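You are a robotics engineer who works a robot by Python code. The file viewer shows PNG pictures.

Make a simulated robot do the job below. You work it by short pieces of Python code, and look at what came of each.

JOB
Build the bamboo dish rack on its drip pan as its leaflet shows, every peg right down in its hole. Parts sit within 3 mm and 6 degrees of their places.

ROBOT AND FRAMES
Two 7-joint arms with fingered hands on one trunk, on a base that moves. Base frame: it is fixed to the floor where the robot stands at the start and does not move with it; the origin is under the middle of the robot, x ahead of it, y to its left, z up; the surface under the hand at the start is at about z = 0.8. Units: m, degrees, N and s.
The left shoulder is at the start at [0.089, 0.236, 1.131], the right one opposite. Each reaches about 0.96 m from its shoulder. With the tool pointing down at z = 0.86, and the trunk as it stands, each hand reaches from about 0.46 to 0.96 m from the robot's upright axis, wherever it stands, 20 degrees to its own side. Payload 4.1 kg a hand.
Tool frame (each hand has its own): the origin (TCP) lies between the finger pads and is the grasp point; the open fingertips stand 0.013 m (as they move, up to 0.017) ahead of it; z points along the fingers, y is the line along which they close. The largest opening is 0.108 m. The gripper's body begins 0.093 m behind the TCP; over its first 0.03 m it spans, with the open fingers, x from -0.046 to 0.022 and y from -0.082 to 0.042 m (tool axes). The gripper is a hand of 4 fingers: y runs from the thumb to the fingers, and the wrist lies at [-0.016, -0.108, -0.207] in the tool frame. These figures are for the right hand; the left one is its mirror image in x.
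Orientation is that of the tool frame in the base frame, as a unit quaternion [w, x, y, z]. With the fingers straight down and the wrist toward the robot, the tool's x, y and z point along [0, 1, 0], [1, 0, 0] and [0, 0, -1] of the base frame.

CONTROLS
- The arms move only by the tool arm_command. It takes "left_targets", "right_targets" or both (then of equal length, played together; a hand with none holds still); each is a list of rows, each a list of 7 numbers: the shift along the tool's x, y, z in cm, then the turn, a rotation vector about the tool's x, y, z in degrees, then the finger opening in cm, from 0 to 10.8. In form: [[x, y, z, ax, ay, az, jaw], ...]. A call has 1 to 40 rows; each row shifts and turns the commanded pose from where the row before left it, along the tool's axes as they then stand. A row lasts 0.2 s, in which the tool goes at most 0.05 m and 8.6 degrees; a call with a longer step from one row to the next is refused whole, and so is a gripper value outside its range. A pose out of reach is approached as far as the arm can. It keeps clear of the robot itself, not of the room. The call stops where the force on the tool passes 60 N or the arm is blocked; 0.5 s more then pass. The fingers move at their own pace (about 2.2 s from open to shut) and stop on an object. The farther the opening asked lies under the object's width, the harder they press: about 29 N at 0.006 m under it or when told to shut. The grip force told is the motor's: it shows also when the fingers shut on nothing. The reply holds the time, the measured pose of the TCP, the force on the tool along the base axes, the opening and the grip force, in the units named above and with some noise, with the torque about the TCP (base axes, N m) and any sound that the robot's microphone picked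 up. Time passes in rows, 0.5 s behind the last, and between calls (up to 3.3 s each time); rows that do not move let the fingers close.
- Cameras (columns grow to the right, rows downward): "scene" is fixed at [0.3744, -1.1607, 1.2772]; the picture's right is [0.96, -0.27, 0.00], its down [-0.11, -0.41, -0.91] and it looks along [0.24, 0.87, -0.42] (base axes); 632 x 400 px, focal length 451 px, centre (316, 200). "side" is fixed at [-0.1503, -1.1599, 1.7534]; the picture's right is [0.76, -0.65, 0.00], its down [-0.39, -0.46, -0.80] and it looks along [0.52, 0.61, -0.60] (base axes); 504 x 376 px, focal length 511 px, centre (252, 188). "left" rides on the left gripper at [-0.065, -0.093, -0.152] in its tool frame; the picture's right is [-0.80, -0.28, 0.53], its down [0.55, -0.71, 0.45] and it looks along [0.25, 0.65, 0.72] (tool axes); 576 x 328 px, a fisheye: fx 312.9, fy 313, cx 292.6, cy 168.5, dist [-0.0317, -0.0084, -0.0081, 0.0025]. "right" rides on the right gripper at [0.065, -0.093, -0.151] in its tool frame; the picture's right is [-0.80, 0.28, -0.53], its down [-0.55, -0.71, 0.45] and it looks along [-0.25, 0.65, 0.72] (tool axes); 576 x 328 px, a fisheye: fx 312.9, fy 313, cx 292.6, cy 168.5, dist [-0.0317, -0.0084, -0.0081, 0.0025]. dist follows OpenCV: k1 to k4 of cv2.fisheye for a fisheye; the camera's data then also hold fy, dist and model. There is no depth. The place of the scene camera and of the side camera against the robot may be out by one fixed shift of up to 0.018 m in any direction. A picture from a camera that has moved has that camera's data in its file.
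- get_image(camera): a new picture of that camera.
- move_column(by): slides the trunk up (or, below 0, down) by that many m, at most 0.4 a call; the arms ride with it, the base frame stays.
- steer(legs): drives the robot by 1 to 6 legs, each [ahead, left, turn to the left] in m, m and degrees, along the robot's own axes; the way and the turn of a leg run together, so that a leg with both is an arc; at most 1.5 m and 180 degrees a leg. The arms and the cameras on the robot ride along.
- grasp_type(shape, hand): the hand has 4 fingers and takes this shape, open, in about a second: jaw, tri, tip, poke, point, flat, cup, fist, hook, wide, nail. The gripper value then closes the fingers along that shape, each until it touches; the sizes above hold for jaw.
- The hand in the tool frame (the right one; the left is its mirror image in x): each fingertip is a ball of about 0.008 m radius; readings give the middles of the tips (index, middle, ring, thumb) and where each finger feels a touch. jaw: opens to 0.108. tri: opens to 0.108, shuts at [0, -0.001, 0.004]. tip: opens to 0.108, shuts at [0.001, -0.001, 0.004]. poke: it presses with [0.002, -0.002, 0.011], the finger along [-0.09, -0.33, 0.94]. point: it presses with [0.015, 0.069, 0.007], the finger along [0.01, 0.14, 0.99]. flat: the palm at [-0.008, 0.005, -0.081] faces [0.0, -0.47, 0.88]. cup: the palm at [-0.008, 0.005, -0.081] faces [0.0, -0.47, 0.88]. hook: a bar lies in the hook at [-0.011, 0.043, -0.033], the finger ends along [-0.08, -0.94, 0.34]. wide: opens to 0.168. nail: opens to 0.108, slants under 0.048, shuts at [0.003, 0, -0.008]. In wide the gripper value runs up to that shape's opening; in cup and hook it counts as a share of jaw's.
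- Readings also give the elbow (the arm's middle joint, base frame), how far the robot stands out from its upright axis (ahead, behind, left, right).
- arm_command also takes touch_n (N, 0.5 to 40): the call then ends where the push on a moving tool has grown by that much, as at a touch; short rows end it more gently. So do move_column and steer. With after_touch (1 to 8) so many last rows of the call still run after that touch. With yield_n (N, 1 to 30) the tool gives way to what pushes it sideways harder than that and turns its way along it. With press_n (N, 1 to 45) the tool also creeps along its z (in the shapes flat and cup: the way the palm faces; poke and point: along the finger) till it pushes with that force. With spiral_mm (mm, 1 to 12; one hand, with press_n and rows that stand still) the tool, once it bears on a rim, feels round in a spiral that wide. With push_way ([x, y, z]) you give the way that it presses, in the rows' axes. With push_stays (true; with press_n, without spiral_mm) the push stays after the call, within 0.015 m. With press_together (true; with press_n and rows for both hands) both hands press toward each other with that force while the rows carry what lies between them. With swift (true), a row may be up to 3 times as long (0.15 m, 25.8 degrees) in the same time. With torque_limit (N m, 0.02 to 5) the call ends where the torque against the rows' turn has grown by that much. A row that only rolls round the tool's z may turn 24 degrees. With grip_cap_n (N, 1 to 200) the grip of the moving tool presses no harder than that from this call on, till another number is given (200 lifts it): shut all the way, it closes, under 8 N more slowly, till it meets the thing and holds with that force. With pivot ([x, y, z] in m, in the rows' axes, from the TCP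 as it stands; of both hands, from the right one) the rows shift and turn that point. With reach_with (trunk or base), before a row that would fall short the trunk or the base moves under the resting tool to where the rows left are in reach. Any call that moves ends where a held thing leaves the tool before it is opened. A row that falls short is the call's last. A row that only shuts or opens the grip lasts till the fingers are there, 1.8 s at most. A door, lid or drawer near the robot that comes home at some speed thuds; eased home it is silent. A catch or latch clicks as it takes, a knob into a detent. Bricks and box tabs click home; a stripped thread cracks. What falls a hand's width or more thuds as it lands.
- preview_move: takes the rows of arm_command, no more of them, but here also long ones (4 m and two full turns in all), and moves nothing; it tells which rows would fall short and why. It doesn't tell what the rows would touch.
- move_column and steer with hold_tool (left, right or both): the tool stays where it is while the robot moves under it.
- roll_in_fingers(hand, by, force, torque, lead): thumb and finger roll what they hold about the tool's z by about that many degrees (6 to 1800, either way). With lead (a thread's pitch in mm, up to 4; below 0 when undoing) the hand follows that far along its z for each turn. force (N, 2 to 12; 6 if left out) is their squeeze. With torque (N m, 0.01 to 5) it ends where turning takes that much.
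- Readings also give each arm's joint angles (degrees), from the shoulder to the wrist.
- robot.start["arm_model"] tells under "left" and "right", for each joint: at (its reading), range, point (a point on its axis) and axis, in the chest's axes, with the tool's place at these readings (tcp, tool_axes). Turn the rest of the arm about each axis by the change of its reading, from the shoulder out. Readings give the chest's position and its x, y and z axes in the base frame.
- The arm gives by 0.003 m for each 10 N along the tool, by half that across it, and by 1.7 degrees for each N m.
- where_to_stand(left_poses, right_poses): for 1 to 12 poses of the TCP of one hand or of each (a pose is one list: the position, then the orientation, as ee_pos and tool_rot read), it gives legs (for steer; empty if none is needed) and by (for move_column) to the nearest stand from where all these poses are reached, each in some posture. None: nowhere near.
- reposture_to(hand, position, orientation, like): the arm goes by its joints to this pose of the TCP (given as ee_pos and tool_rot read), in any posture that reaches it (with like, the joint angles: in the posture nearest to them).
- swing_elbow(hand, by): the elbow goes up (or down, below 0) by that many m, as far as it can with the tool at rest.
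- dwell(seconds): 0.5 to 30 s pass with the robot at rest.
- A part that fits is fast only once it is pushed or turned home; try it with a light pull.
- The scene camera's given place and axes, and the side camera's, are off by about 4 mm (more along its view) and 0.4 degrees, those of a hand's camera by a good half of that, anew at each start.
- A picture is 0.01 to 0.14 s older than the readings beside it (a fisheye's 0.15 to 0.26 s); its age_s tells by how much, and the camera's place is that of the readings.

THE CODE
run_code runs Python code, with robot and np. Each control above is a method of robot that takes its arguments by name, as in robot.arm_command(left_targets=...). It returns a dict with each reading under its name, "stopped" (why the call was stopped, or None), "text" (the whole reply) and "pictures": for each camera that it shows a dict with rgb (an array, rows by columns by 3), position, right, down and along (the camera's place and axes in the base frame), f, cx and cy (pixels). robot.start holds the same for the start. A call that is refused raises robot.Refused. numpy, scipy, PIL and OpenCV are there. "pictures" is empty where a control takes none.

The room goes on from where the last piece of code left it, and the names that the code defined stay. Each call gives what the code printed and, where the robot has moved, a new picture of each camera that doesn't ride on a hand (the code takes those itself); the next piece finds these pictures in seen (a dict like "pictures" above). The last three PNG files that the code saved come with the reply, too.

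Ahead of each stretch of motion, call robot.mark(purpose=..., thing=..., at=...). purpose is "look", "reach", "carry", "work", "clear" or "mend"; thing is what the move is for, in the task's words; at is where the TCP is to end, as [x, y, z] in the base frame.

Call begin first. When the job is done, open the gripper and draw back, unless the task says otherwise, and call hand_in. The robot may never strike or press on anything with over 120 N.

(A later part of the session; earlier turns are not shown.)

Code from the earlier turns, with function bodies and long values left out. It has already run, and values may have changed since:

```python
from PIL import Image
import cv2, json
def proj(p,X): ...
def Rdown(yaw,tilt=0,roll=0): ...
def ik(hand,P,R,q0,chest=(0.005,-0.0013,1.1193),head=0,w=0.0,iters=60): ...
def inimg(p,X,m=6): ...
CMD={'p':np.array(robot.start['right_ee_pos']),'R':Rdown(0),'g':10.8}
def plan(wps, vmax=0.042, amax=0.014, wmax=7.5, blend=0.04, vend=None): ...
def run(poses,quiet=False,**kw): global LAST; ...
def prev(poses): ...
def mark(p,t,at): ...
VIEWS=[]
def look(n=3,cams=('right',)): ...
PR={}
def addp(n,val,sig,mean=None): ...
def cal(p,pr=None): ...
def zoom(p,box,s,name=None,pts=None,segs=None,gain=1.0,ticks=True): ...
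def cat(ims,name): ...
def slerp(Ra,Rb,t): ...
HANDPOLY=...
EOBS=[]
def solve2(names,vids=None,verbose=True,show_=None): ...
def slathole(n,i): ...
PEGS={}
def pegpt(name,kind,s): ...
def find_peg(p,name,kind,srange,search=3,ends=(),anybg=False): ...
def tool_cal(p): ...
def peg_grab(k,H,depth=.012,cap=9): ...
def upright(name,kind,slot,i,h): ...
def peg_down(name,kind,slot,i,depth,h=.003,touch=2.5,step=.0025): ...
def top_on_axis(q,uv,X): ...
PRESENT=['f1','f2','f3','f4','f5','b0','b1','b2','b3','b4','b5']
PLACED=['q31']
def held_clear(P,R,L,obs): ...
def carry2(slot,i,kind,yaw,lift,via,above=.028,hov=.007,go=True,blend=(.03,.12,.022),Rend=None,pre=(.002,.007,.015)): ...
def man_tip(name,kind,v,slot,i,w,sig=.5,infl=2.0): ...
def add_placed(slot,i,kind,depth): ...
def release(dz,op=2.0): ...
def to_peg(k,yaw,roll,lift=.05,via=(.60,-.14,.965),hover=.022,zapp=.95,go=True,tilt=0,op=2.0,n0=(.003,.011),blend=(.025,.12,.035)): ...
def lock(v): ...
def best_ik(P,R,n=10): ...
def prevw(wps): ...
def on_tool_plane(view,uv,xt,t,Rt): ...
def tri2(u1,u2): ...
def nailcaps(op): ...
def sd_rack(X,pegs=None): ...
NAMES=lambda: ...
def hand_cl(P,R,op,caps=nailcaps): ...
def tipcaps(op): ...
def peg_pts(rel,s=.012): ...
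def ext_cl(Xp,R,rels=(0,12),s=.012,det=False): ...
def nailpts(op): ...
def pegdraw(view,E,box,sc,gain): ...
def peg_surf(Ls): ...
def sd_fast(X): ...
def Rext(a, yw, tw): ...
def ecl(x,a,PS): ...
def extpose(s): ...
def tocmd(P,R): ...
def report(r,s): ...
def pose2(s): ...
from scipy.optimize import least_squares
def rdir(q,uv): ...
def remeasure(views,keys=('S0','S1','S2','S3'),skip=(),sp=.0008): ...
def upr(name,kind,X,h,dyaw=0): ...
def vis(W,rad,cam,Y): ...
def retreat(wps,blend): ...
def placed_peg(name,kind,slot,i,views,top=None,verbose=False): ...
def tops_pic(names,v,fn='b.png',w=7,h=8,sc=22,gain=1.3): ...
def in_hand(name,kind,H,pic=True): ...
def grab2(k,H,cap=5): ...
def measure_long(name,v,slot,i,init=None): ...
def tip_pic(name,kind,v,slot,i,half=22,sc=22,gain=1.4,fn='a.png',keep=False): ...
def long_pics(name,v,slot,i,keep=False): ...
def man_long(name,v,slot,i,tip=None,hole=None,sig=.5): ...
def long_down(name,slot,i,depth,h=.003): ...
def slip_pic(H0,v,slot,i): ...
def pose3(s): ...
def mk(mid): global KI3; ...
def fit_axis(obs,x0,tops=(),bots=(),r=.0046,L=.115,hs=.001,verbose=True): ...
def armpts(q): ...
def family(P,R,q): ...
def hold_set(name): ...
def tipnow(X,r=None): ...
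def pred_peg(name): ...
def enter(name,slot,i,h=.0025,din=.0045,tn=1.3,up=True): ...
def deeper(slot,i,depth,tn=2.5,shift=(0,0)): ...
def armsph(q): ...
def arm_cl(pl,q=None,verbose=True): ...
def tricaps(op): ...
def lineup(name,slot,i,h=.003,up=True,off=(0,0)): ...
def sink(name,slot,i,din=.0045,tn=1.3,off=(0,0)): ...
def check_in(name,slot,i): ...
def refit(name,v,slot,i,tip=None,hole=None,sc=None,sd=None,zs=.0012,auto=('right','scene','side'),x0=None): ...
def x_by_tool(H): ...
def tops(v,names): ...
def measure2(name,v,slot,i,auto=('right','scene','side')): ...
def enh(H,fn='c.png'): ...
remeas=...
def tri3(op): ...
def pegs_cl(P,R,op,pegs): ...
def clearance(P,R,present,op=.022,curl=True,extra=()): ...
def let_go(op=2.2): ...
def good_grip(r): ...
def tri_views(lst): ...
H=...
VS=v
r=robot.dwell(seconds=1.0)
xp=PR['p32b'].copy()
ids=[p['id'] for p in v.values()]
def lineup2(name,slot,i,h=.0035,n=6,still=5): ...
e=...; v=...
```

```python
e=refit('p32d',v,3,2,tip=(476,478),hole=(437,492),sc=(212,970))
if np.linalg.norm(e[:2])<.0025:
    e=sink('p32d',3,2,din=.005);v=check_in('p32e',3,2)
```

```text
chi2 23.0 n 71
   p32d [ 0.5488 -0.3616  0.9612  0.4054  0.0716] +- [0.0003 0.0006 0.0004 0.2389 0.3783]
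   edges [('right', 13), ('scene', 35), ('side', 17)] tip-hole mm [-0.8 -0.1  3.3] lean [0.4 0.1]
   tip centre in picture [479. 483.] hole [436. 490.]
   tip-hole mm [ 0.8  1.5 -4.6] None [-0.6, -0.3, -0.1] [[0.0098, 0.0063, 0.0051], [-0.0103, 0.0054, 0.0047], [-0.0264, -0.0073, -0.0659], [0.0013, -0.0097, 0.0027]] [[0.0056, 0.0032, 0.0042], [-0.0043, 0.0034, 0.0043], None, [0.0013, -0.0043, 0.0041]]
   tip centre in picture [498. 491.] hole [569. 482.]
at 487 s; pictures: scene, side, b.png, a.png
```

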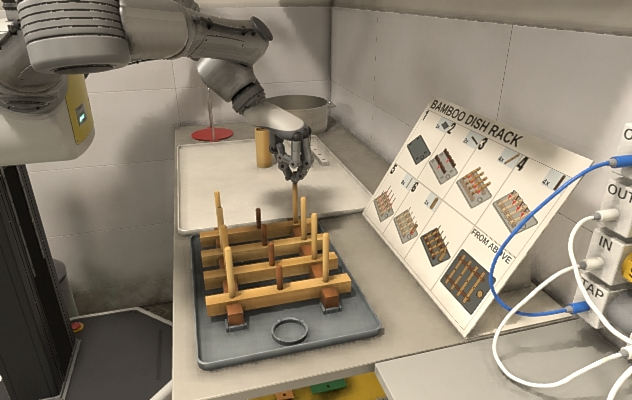

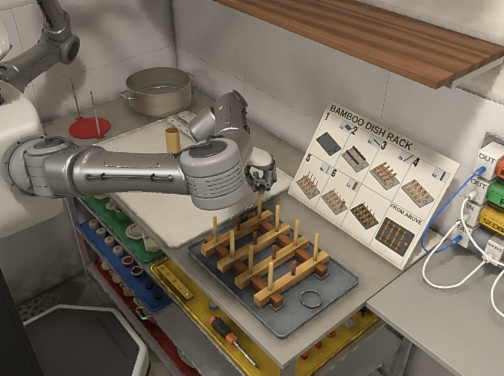

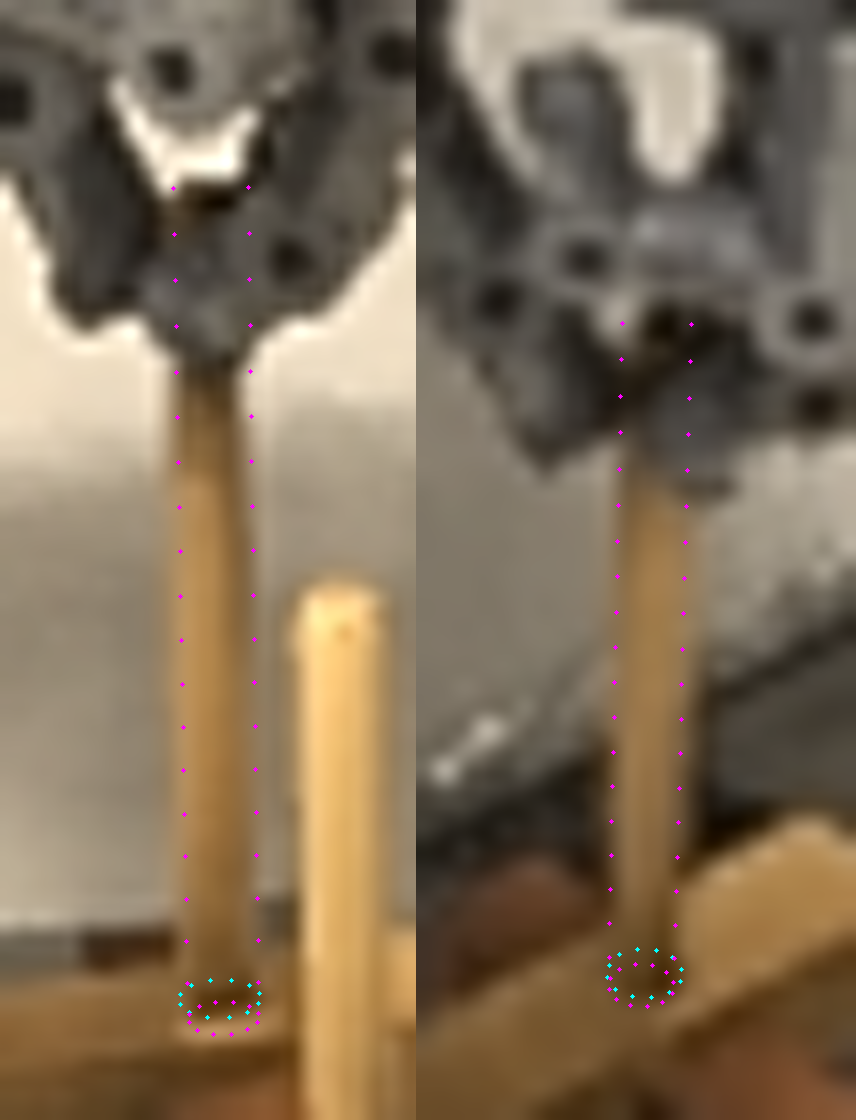

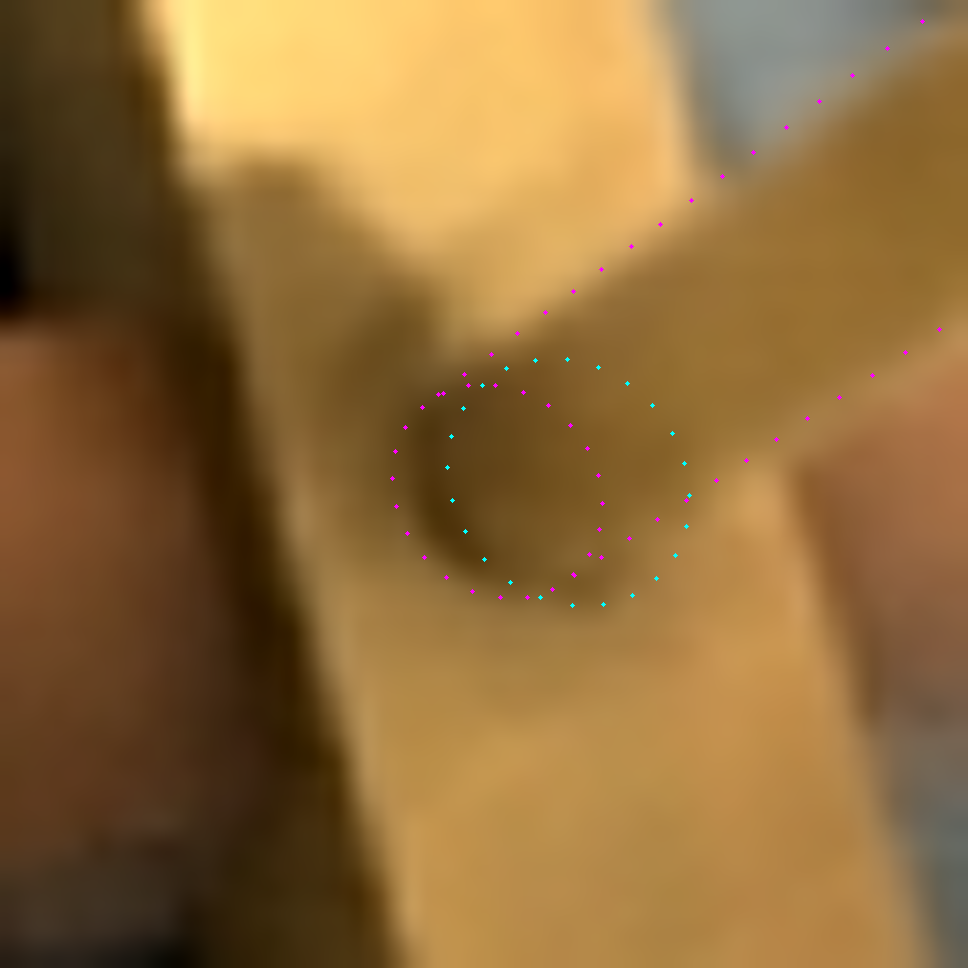

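```python
e=deeper(3,2,.034,tn=2.0,shift=(-.0003,-.0003))
ok=False
if -e[2]>.025: ok=let_go()
print(ok)
if ok: add_placed(3,2,'L',.029)
# which stored hand views show the cup or the ring?
Xc=np.array([.561,.068,.905]);Xr=np.array([.474,-.641,.815])
for nm,Xq in(('cup',Xc),('ring',Xr)):
    out=[]
    for p in VIEWS:
        if p['cam']!='right': continue
        q=cal(p)
        if (Xq-q['position'])@q['along']<=.03 or not inimg(q,Xq,15): continue
        u=proj(q,Xq)
        if cv2.pointPolygonTest(HANDPOLY,(float(u[0]),float(u[1])),True)>-8: continue
        out.append((p['id'],np.round(u).astype(int).tolist(),round(float(np.linalg.norm(Xq-q['position'])),2),'v%d'%p['id'] in PR))
    print(nm,out)
cat([zoom(VS['scene'],(248,120,280,175),14),zoom(VS['side'],(157,118,189,173),14)],'a.png')
cat([zoom(VS['scene'],(265,310,315,350),12),zoom(VS['side'],(295,280,330,320),12)],'b.png')
```

```text
tip-hole mm [  0.9   0.3 -29.4] stopped in row 9 (right hand): the force on the tool changed by as much as was asked; the commanded pose now lies on the row's line, as far along as the tool got [0.4, 0.3, -0.3] [[0.0098, 0.0063, 0.0051], [-0.0103, 0.0054, 0.0047], [-0.0264, -0.0073, -0.0659], [0.0013, -0.0097, 0.0027]] [[0.0049, 0.004, 0.0038], [-0.0045, 0.0031, 0.0041], None, [0.0016, -0.0034, 0.0038]]
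   pressed None [-0.2, 0.4, 0.4] [[0.0098, 0.0063, 0.0051], [-0.0103, 0.0054, 0.0047], [-0.0264, -0.0073, -0.0659], [0.0013, -0.0097, 0.0027]] [[0.0046, 0.0028, 0.0042], [-0.0038, 0.0025, 0.0047], None, [0.0011, -0.0034, 0.0036]]
   opened None [0.1, 0.0, 0.1] 0.0194 [[0.0095, 0.0186, 0.0055], [-0.0104, 0.0189, 0.0041], [-0.0268, -0.0084, -0.0593], [-0.0009, -0.0194, 0.0035]] None
True
cup [(4, [134, 288], 0.17, True), (7, [209, 269], 0.07, False), (9, [206, 265], 0.07, True), (28, [399, 69], 0.28, False), (30, [410, 55], 0.28, True)]
ring [(32, [425, 267], 0.35, True), (44, [344, 72], 0.43, True), (47, [359, 68], 0.42, True), (53, [334, 102], 0.37, True), (56, [321, 107], 0.37, True), (59, [331, 97], 0.37, True), (131, [378, 306], 0.24, True), (143, [384, 282], 0.24, True), (146, [401, 289], 0.25, True), (149, [329, 306], 0.29, True), (152, [392, 302], 0.25, True), (155, [402, 297], 0.25, True), (158, [407, 281], 0.24, False), (183, [422, 273], 0.49, True), (186, [430, 270], 0.47, False), (189, [431, 270], 0.47, True), (192, [431, 270], 0.47, True), (195, [430, 266], 0.43, True), (219, [271, 90], 0.48, True), (222, [274, 80], 0.48, True), (225, [276, 78], 0.47, True), (228, [284, 66], 0.46, False), (231, [286, 64], 0.45, False), (234, [292, 54], 0.44, False), (241, [266, 121], 0.43, True), (244, [261, 117], 0.43, True), (247, [264, 113], 0.42, True), (250, [274, 101], 0.4, False), (256, [271, 163], 0.4, True), (259, [266, 162], 0.39, True), (262, [268, 159], 0.38, True), (265, [279, 146], 0.36, False), (307, [407, 279], 0.43, True), (310, [396, 282], 0.43, True), (313, [400, 282], 0.42, True), (319, [436, 275], 0.48, True), (322, [436, 275], 0.48, True), (325, [407, 286], 0.48, True), (328, [413, 285], 0.48, False)]
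at 492 s; pictures: scene, side, a.png, b.png
```

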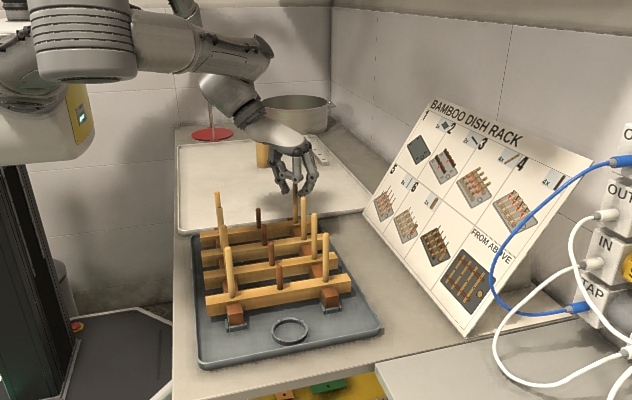

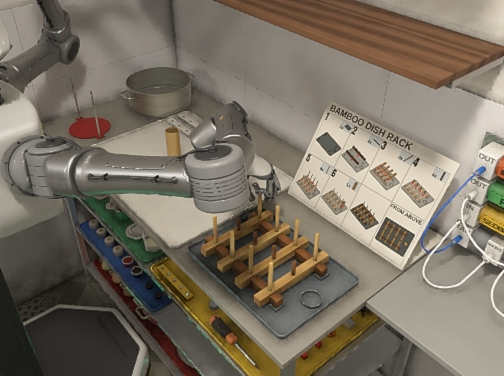

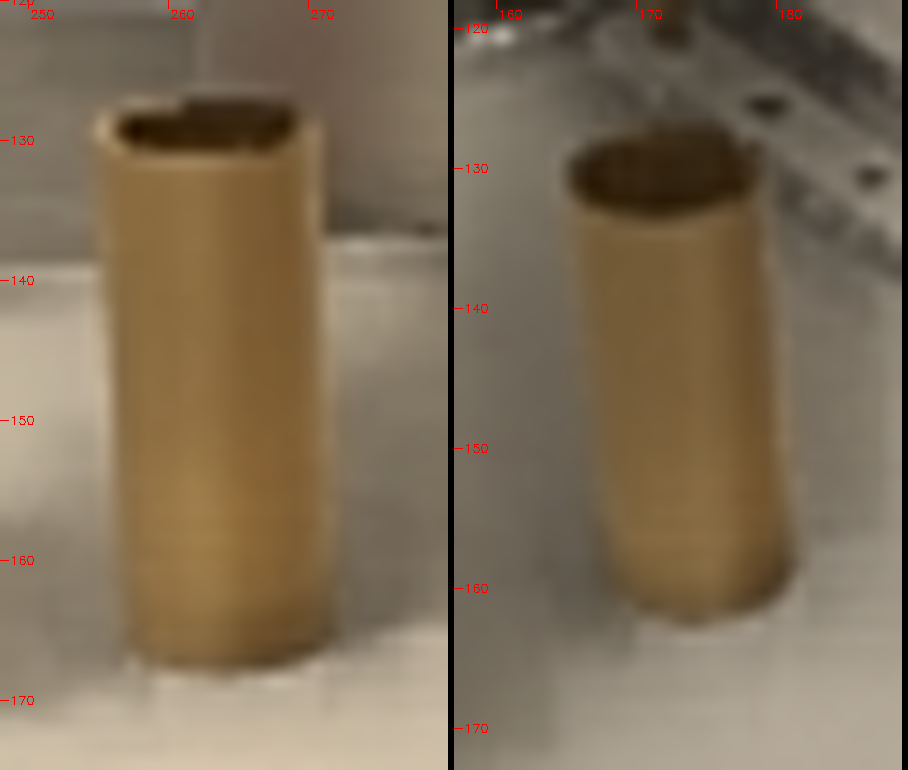

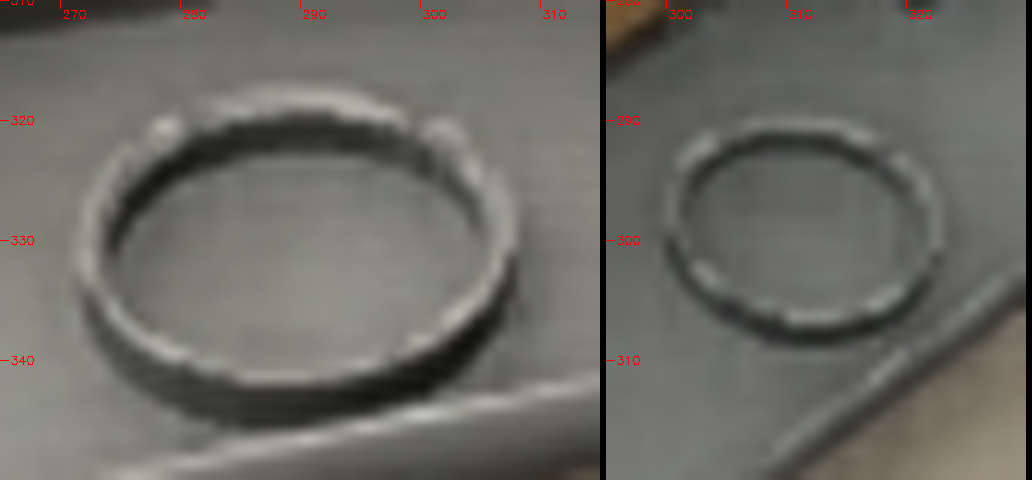

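```python
def rays(vw,box,s,xo,pts):
    q=cal(vw);return [(q['position'],rdir(q,(box[0]+(X_-xo)/s,box[1]+Y_/s))/np.linalg.norm(rdir(q,(box[0]+(X_-xo)/s,box[1]+Y_/s)))) for X_,Y_ in pts]
sil=rays(VS['scene'],(248,120),14,0,[(98,150),(103,250),(112,400),(120,550),(127,640),(322,150),(324,250),(330,400),(336,550),(337,630)])+rays(VS['side'],(157,118),14,454,[(568,200),(585,350),(598,480),(608,570),(762,180),(775,330),(788,480),(795,560)])
topc=rays(VS['scene'],(248,120),14,0,[(208,128)])+rays(VS['side'],(157,118),14,454,[(663,173)])
bot=rays(VS['scene'],(248,120),14,0,[(235,672)])+rays(VS['side'],(157,118),14,454,[(705,625)])
def resc(x):
    o=[]
    for c,d in sil: n=np.cross([0,0,1],d);n/=np.linalg.norm(n);o.append(abs((np.r_[x[:2],0]-c)@n)-x[3])
    for c,d in topc: w=x[:3]-c;o+=list(w-d*(w@d))
    for c,d in bot: P_=c+d*(x[4]-c[2])/d[2];o.append((np.linalg.norm(P_[:2]-x[:2])-x[3])*abs(d[2]))
    return np.r_[np.array(o)*1000,(x[4]-.805)*1000]
s=least_squares(resc,[.561,.068,.905,.021,.805],x_scale=.001);print('cup',s.x,np.round(s.fun,1));CUPX=s.x
rr=rays(VS['scene'],(265,310),12,0,[(90,245),(130,170),(230,110),(310,100),(400,118),(470,165),(503,225),(480,295),(420,345),(300,377),(180,357),(115,305)])+rays(VS['side'],(295,280),12,606,[(672,215),(700,155),(780,125),(870,135),(930,195),(930,250),(885,297),(815,318),(710,275)])
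def resr(x):
    return np.array([np.linalg.norm((c+d*(x[2]-c[2])/d[2])[:2]-x[:2])-x[3] for c,d in rr])*1000
s=least_squares(resr,[.474,-.641,.815,.025],x_scale=.001);print('ring',s.x,np.round(s.fun,1));RING=s.x
th=np.linspace(0,2*np.pi,33)[:-1];circ=lambda c,r,z:np.c_[c[0]+r*np.cos(th),c[1]+r*np.sin(th),z+0*th]
ims=[]
for vid in (110,119,268):
    p=VIEWS[vid];u=proj(cal(p),np.r_[CUPX[:2],.86]).astype(int);print(vid,p['cam'],u)
    b=(max(0,min(u[0]-70,436)),188,max(0,min(u[0]-70,436))+140,328)
    ims.append(zoom(p,b,4,pts=list(circ(CUPX,CUPX[3],CUPX[2]))[::2]+list(circ(CUPX,CUPX[3],.805))[::2],gain=1.2))
cat(ims,'a.png')
ims=[]
for vid in (149,259):
    p=VIEWS[vid];u=proj(cal(p),RING[:3]).astype(int);y1=min(328,u[1]+40)
    ims.append(zoom(p,(u[0]-40,y1-80,u[0]+40,y1),8,pts=list(circ(RING,RING[3],RING[2]))[::2],gain=1.4))
cat(ims,'b.png')
```

```text
cup [0.559  0.0787 0.9147 0.0221 0.8054] [-0.   0.2  0.2  0.4  0.   0.7  0.2  0.1 -0.1 -0.6 -0.3 -0.3  0.1  0.1  0.2 -0.  -0.3 -0.4 -0.2 -0.  -0.1 -0.1  0.1  0.1 -0.7  0.3  0.4]
ring [ 0.4739 -0.638   0.815   0.0251] [ 0.3 -0.4  0.2  0.2 -0.2 -0.4  0.4  0.1 -0.1 -0.3 -0.2 -0.4  1.2 -0.1 -1.4  0.7  0.7  0.1 -0.6  0.5 -0.1]
110 right [420 318]
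119 right [440 278]
268 right [426 319]
at 492 s; pictures: a.png, b.png
```

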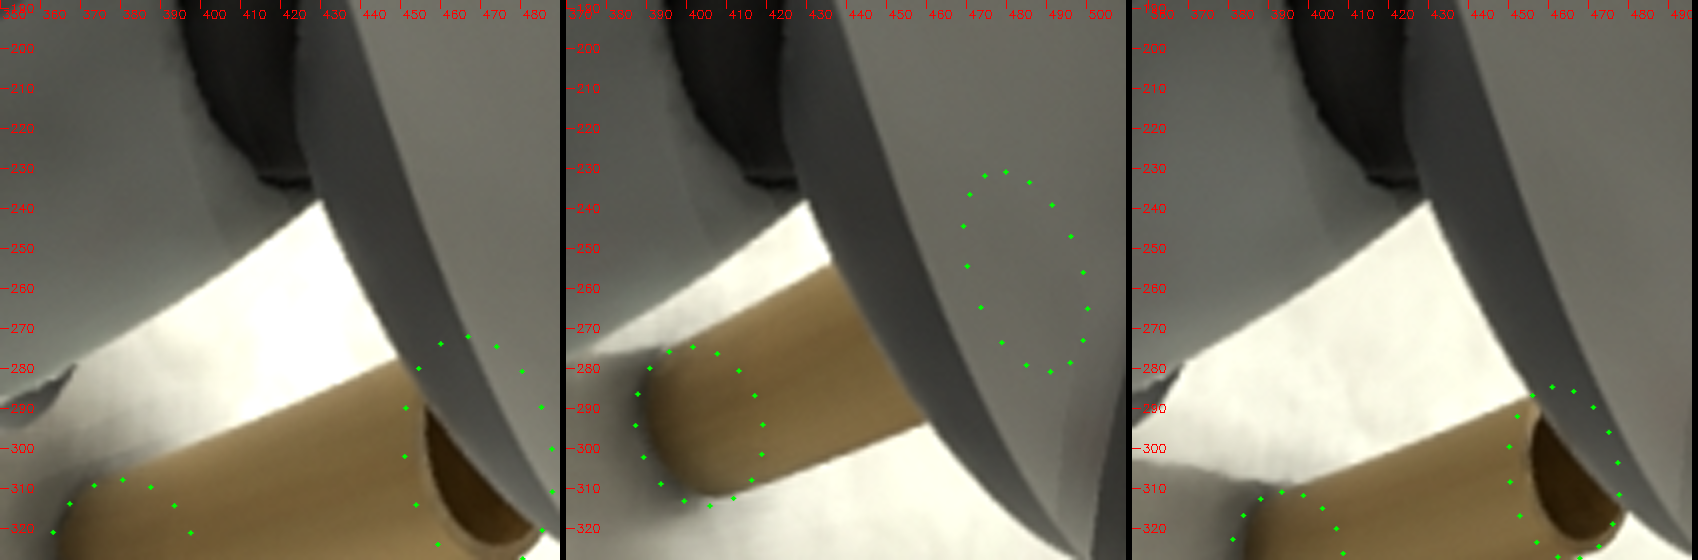

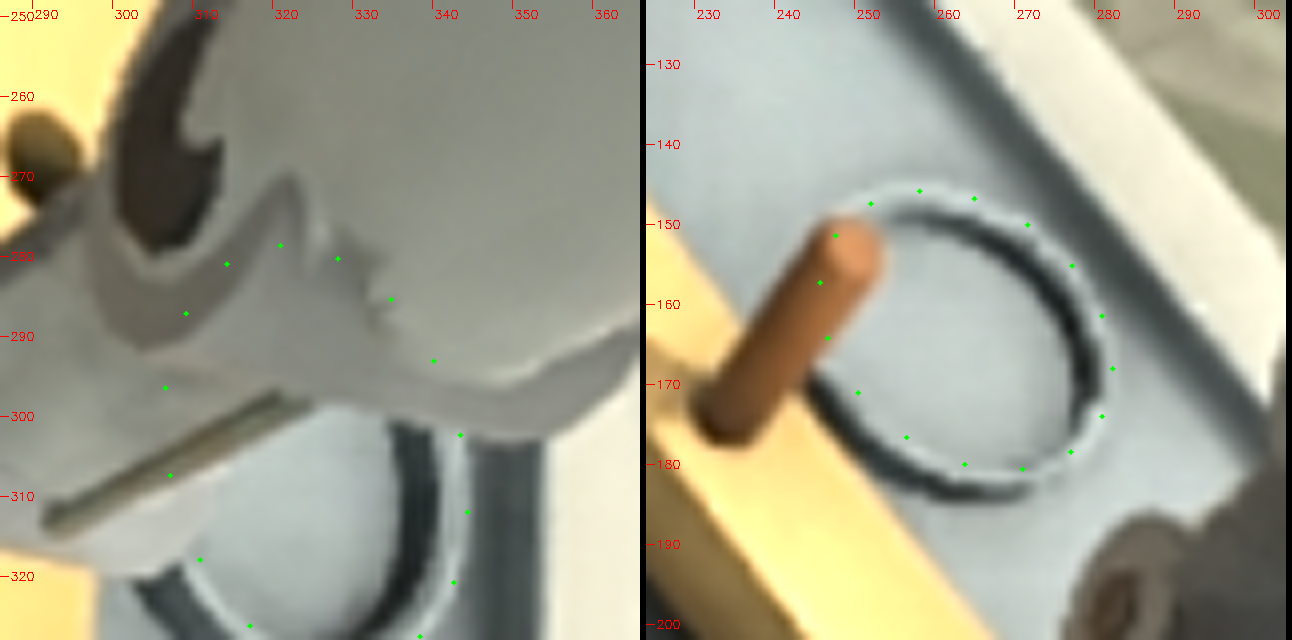

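```python
sil2=rays(VIEWS[110],(350,188),4,0,[(150,462),(250,420),(380,366)])+rays(VIEWS[119],(370,188),4,566,[(700,337),(760,303),(820,270),(760,485),(840,456),(915,428)])+rays(VIEWS[268],(356,188),4,1132,[(1320,475),(1420,438),(1510,402)])
rim=rays(VIEWS[110],(350,188),4,0,[(421,420),(428,480),(455,535),(500,555),(535,540)])+rays(VIEWS[268],(356,188),4,1132,[(1528,430),(1528,480),(1550,535),(1590,553),(1622,530)])
bot2=rays(VIEWS[119],(370,188),4,566,[(644,420),(660,470),(705,497)])
def resc2(x):
    o=list(resc(x)/.6)
    for c,d in sil2: n=np.cross([0,0,1],d);n/=np.linalg.norm(n);o.append((abs((np.r_[x[:2],0]-c)@n)-x[3])*1000/.4)
    for c,d in rim: o.append((np.linalg.norm((c+d*(x[2]-c[2])/d[2])[:2]-x[:2])-x[3])*abs(d[2])*1000/.5)
    for c,d in bot2: o.append((np.linalg.norm((c+d*(x[4]-c[2])/d[2])[:2]-x[:2])-x[3])*abs(d[2])*1000/.8)
    return np.array(o)
s=least_squares(resc2,CUPX,x_scale=.001,loss='soft_l1');print('cup',s.x,np.round(s.fun,1));CUPX=s.x
CUP=('cup',CUPX[:3].copy(),.022)
GD=.020
for yaw in(0,-10,-20):
    R=Rdown(yaw);print('pick',yaw,[ (np.round(m[0]),round(m[2])) for m in[ik('right',np.r_[CUPX[:2],z],R,[90,30,-70,90,-120,80,-90],chest=(.002,0,1.111)) for z in(.899,1.02)]])
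for yaw in(-35,-45,-55,-65):
    R=Rdown(yaw);P=np.r_[RING[:2],.90];print('place',yaw,[ (np.round(m[0]),round(m[2])) for m in[ik('right',np.r_[RING[:2],z],R,[75,109,-85,101,-101,47,-115],chest=(.002,0,1.111)) for z in(.90,1.02)]],hand_cl(P,R,.066,tri3)[:2])
```

```text
cup [0.5586 0.076  0.9168 0.0221 0.8062] [-0.2  0.1  0.1  0.5 -0.1  1.2  0.4  0.1 -0.1 -1.   1.   0.9  1.6  1.7 -1.2 -1.7 -2.1 -2.3 -0.3  0.6  1.9  1.4 -0.2  0.9 -1.6 -0.7  2.   0.   1.7  0.6 -1.8
 -0.1  0.1 -1.1 -1.1 -0.2  1.6  1.4  0.8 -0.3  0.3  0.5 -1.2 -1.7 -1.6 -1.7 -0.3  0.1  1.1  0.2  1.  -0.2]
pick 0 [(array([ 108.,   28.,  -96.,   99., -112.,   71.,  -79.]), 44), (array([117.,  34., -91.,  97., -99.,  74., -89.]), 41)]
pick -10 [(array([ 110.,   25.,  -98.,   96., -108.,   74.,  -71.]), 41), (array([120.,  31., -94.,  94., -96.,  77., -81.]), 38)]
pick -20 [(array([ 112.,   22., -100.,   93., -103.,   77.,  -63.]), 38), (array([122.,  28., -97.,  91., -92.,  80., -73.]), 35)]
place -35 [(array([  58.,  114.,  -79.,  100., -101.,   40., -130.]), 33), (array([  71.,  119.,  -76.,   98.,  -91.,   55., -143.]), 28)] (np.float64(0.033488165083945025), 'q00')
place -45 [(array([  60.,  113.,  -78.,  102., -108.,   48., -116.]), 34), (array([  71.,  117.,  -73.,   99.,  -98.,   62., -129.]), 30)] (np.float64(0.032940283739076134), 'q00')
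place -55 [(array([  62.,  111.,  -78.,  102., -112.,   57., -104.]), 36), (array([  72.,  115.,  -72.,   99., -103.,   70., -117.]), 32)] (np.float64(0.03000458973926532), 'q01')
place -65 [(array([  64.,  108.,  -78.,  102., -114.,   66.,  -94.]), 39), (array([  74.,  112.,  -71.,   99., -106.,   78., -107.]), 35)] (np.float64(0.02410183315817266), 'q01')
at 492 s; pictures: none, as the robot has not moved
```

```python
CPIN=np.array([0,.001,.004]);Rc_=Rdown(-15);tg=np.r_[CUPX[:2],CUPX[2]+.022]-Rc_@CPIN
p0,R0=CMD['p'].copy(),CMD['R']
a=[(p0+[0,0,dz],R0,2.2) for dz in(.003,.012,.028)]
sv=dict(CMD);CMD['p']=a[-1][0]
pl=a+plan([(p0+[0,0,.062],R0,2.2),([.556,-.15,.995],slerp(R0,Rc_,.6),6.6),(tg+[0,0,.04],Rc_,6.6),(tg,Rc_,6.6)],blend=[.02,.12,.035],vmax=.046,amax=.013);CMD.update(sv)
cl=min((clearance(P,R,PLACED if np.linalg.norm((P-p0)[:2])>.002 else PLACED[:-1],op=gg/100,extra=[CUP]) for P,R,gg in pl),key=lambda t:t[0]);print(cl,[round(x[2],1) for x in pl])
o=prev(pl)
if 'every row is in reach' in o['text'] and cl[0]>.008:
    mark('reach','bamboo cup',tg);r=run(pl+[pl[-1]]*3);print(r['right_fingertips'])
    v=look(4,('right','scene','side'));H=v['right']
    Image.fromarray(zoom(H,(180,150,400,328),5,pts=list(circ(CUPX,CUPX[3],CUPX[2]))+list(circ(CUPX,CUPX[3],.805)),gain=1.2)).save('a.png')
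    tops(v,['q02','q12','q22','q32'])
```

```text
(np.float64(0.021142638773125708), 'cup') [2.2, 2.2, 2.2, np.float64(2.2), np.float64(2.3), np.float64(3.0), np.float64(3.9), np.float64(4.8), np.float64(5.6), np.float64(6.1), np.float64(6.5), np.float64(6.6), np.float64(6.6), np.float64(6.6), np.float64(6.6), np.float64(6.6), 6.6]
17 rows: every row is in reach
right fingertips at the last pose, as now bent (base frame): [[0.575, 0.083, 0.938], [0.57, 0.063, 0.939], [0.54, 0.054, 1.003], [0.536, 0.082, 0.939]]
t 496.3 stopped: None | ee_pos=[0.5531, 0.0791, 0.9422] contact_force=[-0.6, 0.3, 0.3] wrist_torque=[0.04, -0.01, 0.01] gripper_width=0.0676 finger_force=0.0 joint angles=[99.5, 25.5, -78.9, 97.3, -114.7, 94.5, -73.6] elbow=[0.4695, -0.2333, 1.2188]
    ["right joints allow a turn about the tool's z of: [310.0, -80.0]", 'stops so far: 1, the hardest at 78 N']
    err mm [-4.5  2.8 -0.6] deg [-0.05  0.25  0.14]
[[0.0101, 0.0404, 0.0045], [-0.0087, 0.0413, 0.0039], [-0.0268, -0.0084, -0.0593], [-0.0036, -0.0402, 0.0034]]
   q02 [ 0.5481 -0.572   0.9295 -0.6279 -0.3034]
   q12 [ 0.5492 -0.5019  0.9296  0.3645  0.2463]
   q22 [ 0.5484 -0.4317  0.9295  0.2608  0.7583]
   q32 [ 0.5494 -0.3617  0.9297  0.2423 -0.4348]
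at 496 s; pictures: scene, side, a.png, b.png
```

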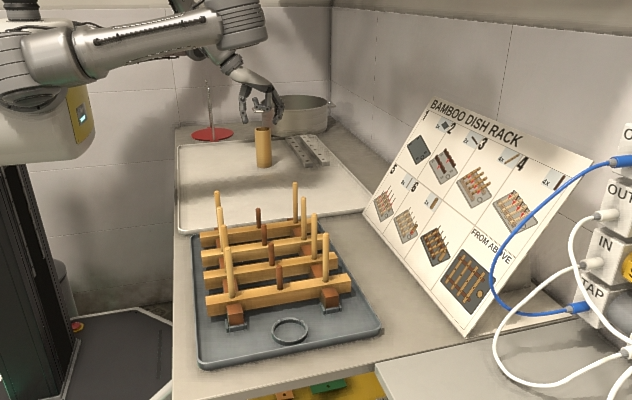

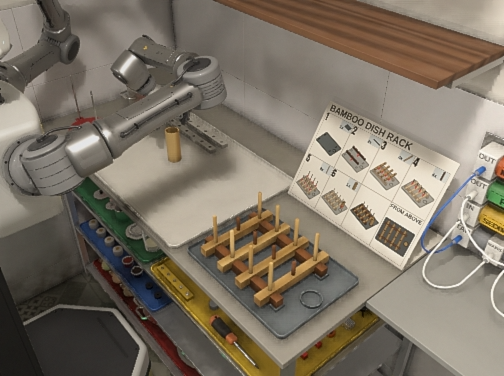

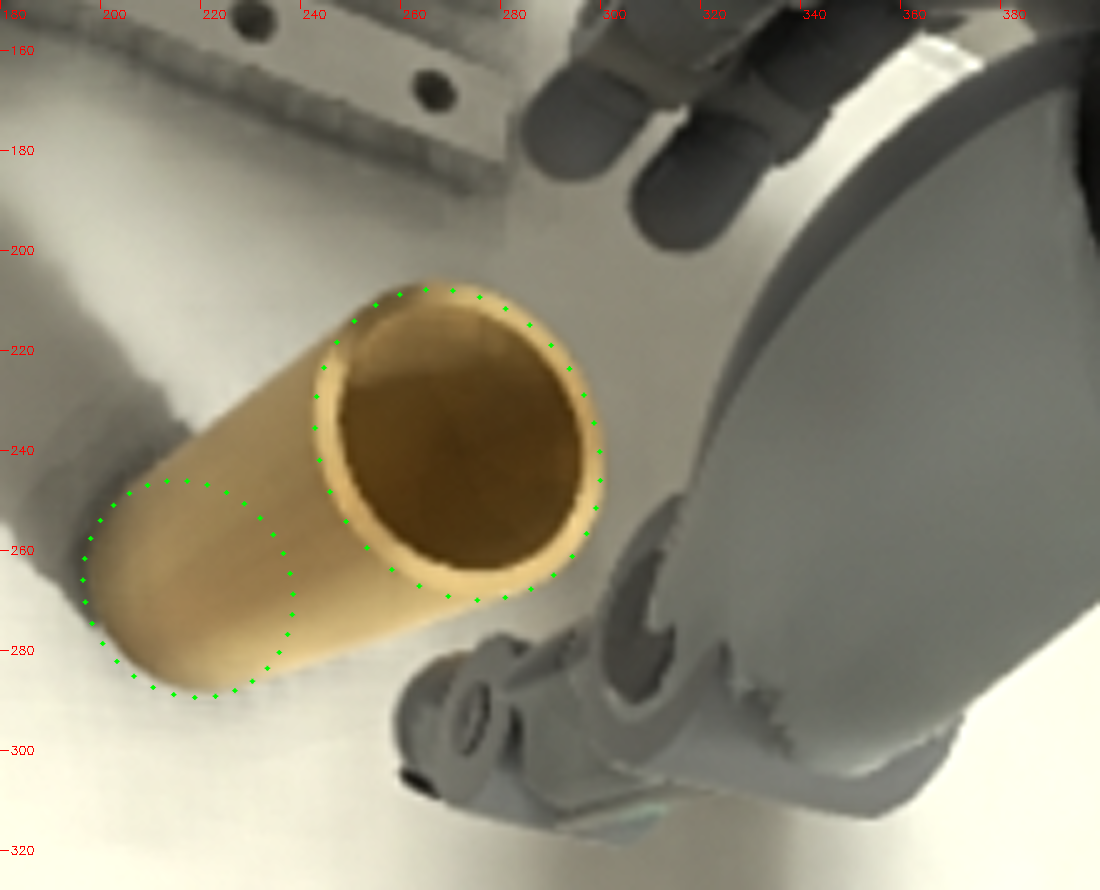

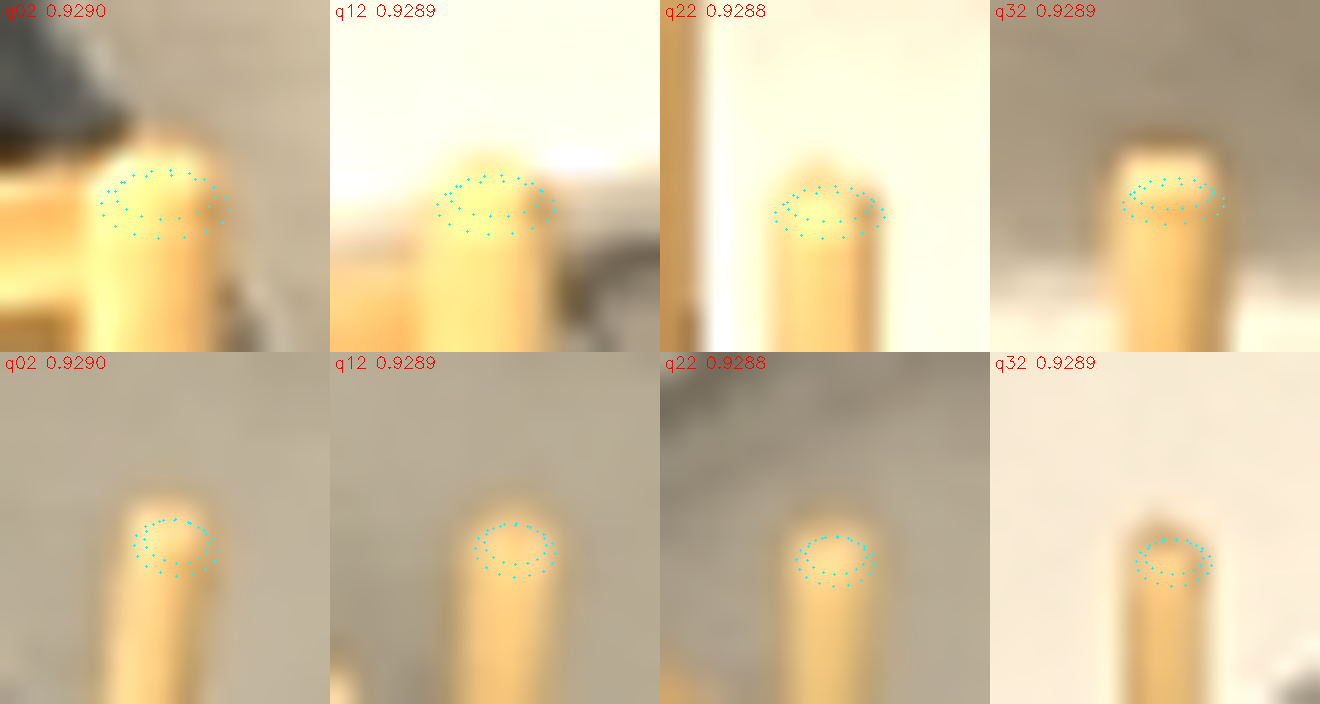

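```python
VS=v
t,Rt=tool_cal(H);tg=np.r_[CUPX[:2]+[.0005,0],CUPX[2]-GD]-Rt@CPIN;d=tg-t;p0=CMD['p'].copy();R=CMD['R'];print('move',np.round(d*1000,1))
pl=[(p0+d*[a,a,b],R,6.6) for a,b in((.6,.08),(1,.28),(1,.54),(1,.78),(1,.94),(1,1))]
mark('reach','bamboo cup',p0+d)
r=run(pl,quiet=True);print(r['stopped'],r['right_contact_force'],r.get('right_touch'))
if not r['stopped'] and np.linalg.norm(r['right_contact_force'])<2.5:
    r=run([(p0+d,R,0.0)],grip_cap_n=9);print(r['right_fingertips'],r.get('right_touch'))
    v=look(3,('right','scene','side'));Hh=v['right']
    Image.fromarray(zoom(Hh,(180,150,400,328),5,pts=list(circ(CUPX,CUPX[3],CUPX[2]))+list(circ(CUPX,CUPX[3],.805)),gain=1.2)).save('a.png')
    cat([zoom(v['scene'],(238,105,290,175),10,pts=list(circ(CUPX,CUPX[3],.805))[::2]),zoom(v['side'],(147,105,199,175),10,pts=list(circ(CUPX,CUPX[3],.805))[::2])],'b.png')
```

```text
move [  3.   -2.4 -41.9]
None [0.2, 0.3, -0.8] None
t 499.5 stopped: None | ee_pos=[0.5558, 0.0754, 0.9] contact_force=[0.4, -0.7, 0.4] wrist_torque=[0.02, -0.01, -0.01] gripper_width=0.0374 finger_force=7.8 joint angles=[96.5, 24.4, -81.7, 97.2, -118.1, 92.2, -71.8] elbow=[0.4729, -0.2335, 1.1986]
    ["right joints allow a turn about the tool's z of: [270.0, -80.0]", 'stops so far: 1, the hardest at 78 N']
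    err mm [-4.8  1.5 -0.9] deg [-0.05  0.25  0.14]
[[0.0087, 0.0248, 0.0048], [-0.0091, 0.0243, 0.0037], [-0.0268, -0.0084, -0.0618], [-0.0016, -0.029, 0.0038]] [[0.0083, 0.0204, 0.004], [-0.009, 0.0171, 0.0048], None, [-0.0019, -0.0229, 0.0032]]
at 500 s; pictures: scene, side, a.png, b.png
```

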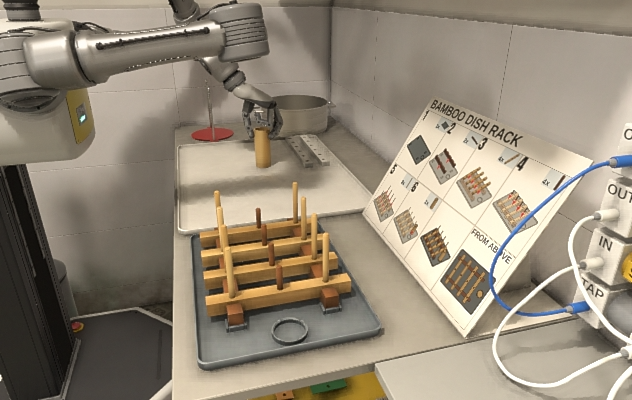

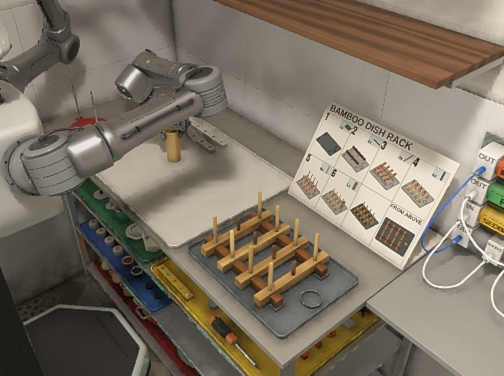

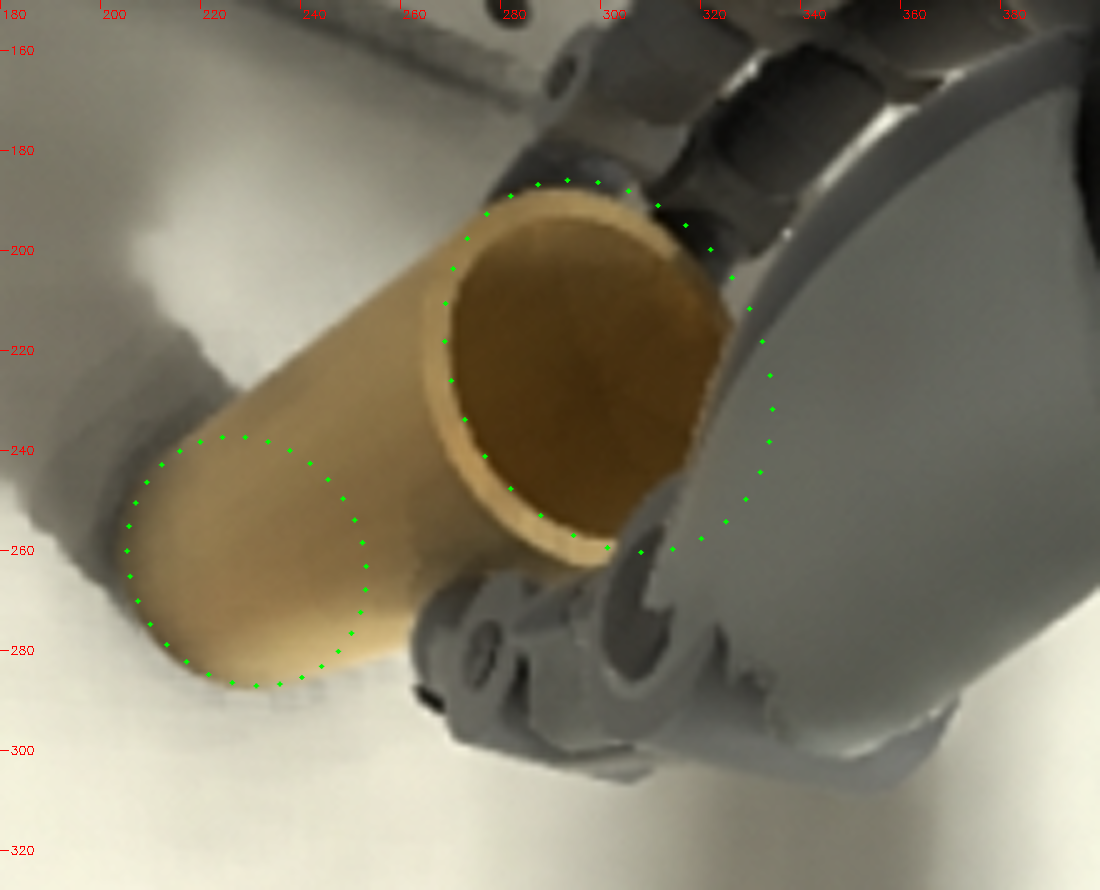

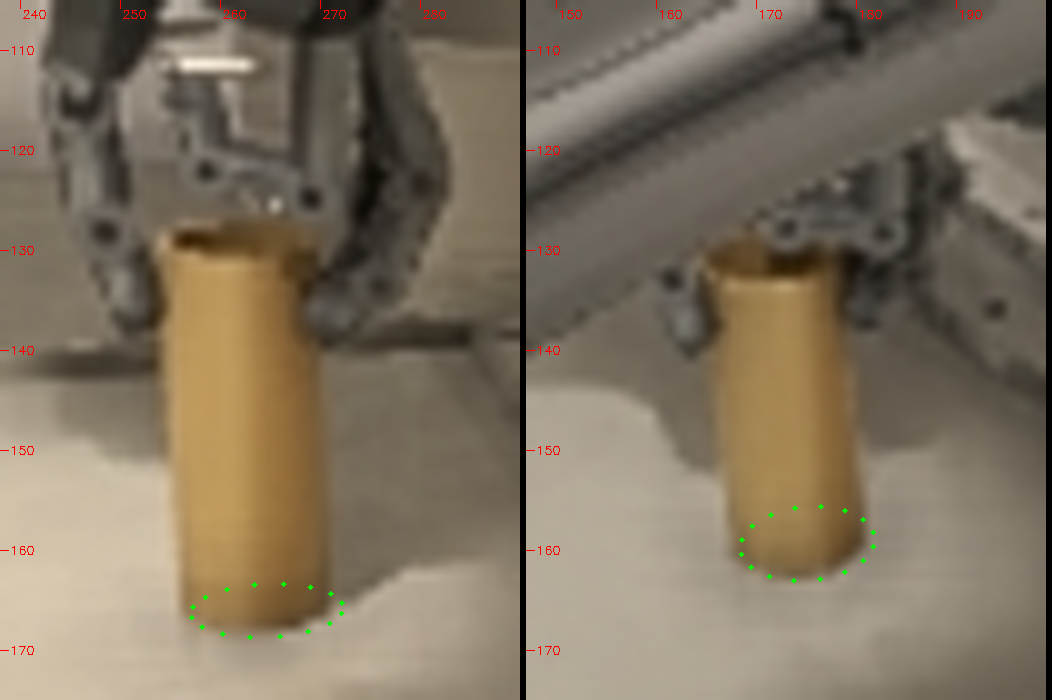

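```python
CPIN=np.array([0,-.001,.004]);Rp=Rdown(-45);p0,R0=CMD['p'].copy(),CMD['R'];BOT=.900-.8055
tg=np.r_[RING[:2]-(Rp@CPIN)[:2],.824+BOT]
a=[(p0+[0,0,dz],R0,0.) for dz in(.002,.008,.018)]
sv=dict(CMD);CMD['p']=a[-1][0]
pl=a+plan([(p0+[0,-.005,.065],R0,0.),([.480,-.25,1.025],slerp(R0,Rp,.55),0.),(np.r_[tg[:2],1.025],Rp,0.),(tg,Rp,0.)],blend=[.035,.10,.045],vmax=.044,amax=.011);CMD.update(sv)
fine=[(a_[0]+(b_[0]-a_[0])*t,a_[1]) for a_,b_ in zip(pl[:-1],pl[1:]) for t in(.25,.5,.75,1)]
def cup_cl(P):
    return min((np.hypot(max(np.hypot(*(P[:2]-PR[k][:2]))-.0265,0),max(P[2]-BOT-PR[k][2],0)),k) for k in PLACED)
c1=min(cup_cl(P) for P,R in fine);c2=min((clearance(P,R,PLACED,op=.04) for P,R in fine),key=lambda t:t[0]);print(len(pl),c1,c2,arm_cl(pl,verbose=False)[0][:2])
o=prev(pl)
if 'every row is in reach' in o['text'] and c1[0]>.02 and c2[0]>.02:
    mark('carry','bamboo cup to its ring',tg);r=run(pl+[pl[-1]]*4);print(r['right_fingertips'],r.get('right_touch'))
    v=look(4,('right','scene','side'));H=v['right']
    pts=list(circ(RING,RING[3],RING[2]))[::2]
    cat([zoom(v['scene'],(260,235,320,350),9,pts=pts),zoom(v['side'],(285,225,345,320),11,pts=pts)],'b.png')
    Image.fromarray(zoom(H,(170,160,350,320),6,pts=list(circ(RING,RING[3],RING[2])),gain=1.2)).save('a.png')
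```

```text
26 (np.float64(0.03848093627267142), 'q01') (np.float64(0.048095850754218974), 'q01') [0.0733 0.1561]
26 rows: every row is in reach
right fingertips at the last pose, as now bent (base frame): [[0.498, -0.649, 0.914], [0.485, -0.661, 0.914], [0.449, -0.651, 0.98], [0.452, -0.618, 0.915]]
t 506.8 stopped: None | ee_pos=[0.4752, -0.6374, 0.9186] contact_force=[-0.3, -0.2, -1.0] wrist_torque=[-0.01, 0.02, 0.01] gripper_width=0.0358 finger_force=9.0 joint angles=[73.1, 114.1, -89.5, 102.9, -108.0, 50.1, -117.1] elbow=[0.0767, -0.5996, 1.2537]
    ["right joints allow a turn about the tool's z of: [320.0, -30.0]", 'stops so far: 1, the hardest at 78 N']
    err mm [0.6 1.3 0.1] deg [0.   0.   0.18]
[[0.0101, 0.0239, 0.0034], [-0.0089, 0.0228, 0.0037], [-0.0274, -0.0039, -0.0711], [-0.0016, -0.029, 0.0038]] [[0.0081, 0.0207, 0.0036], [-0.0073, 0.0165, 0.0036], None, [-0.0014, -0.0226, 0.0027]]
at 507 s; pictures: scene, side, b.png, a.png
```

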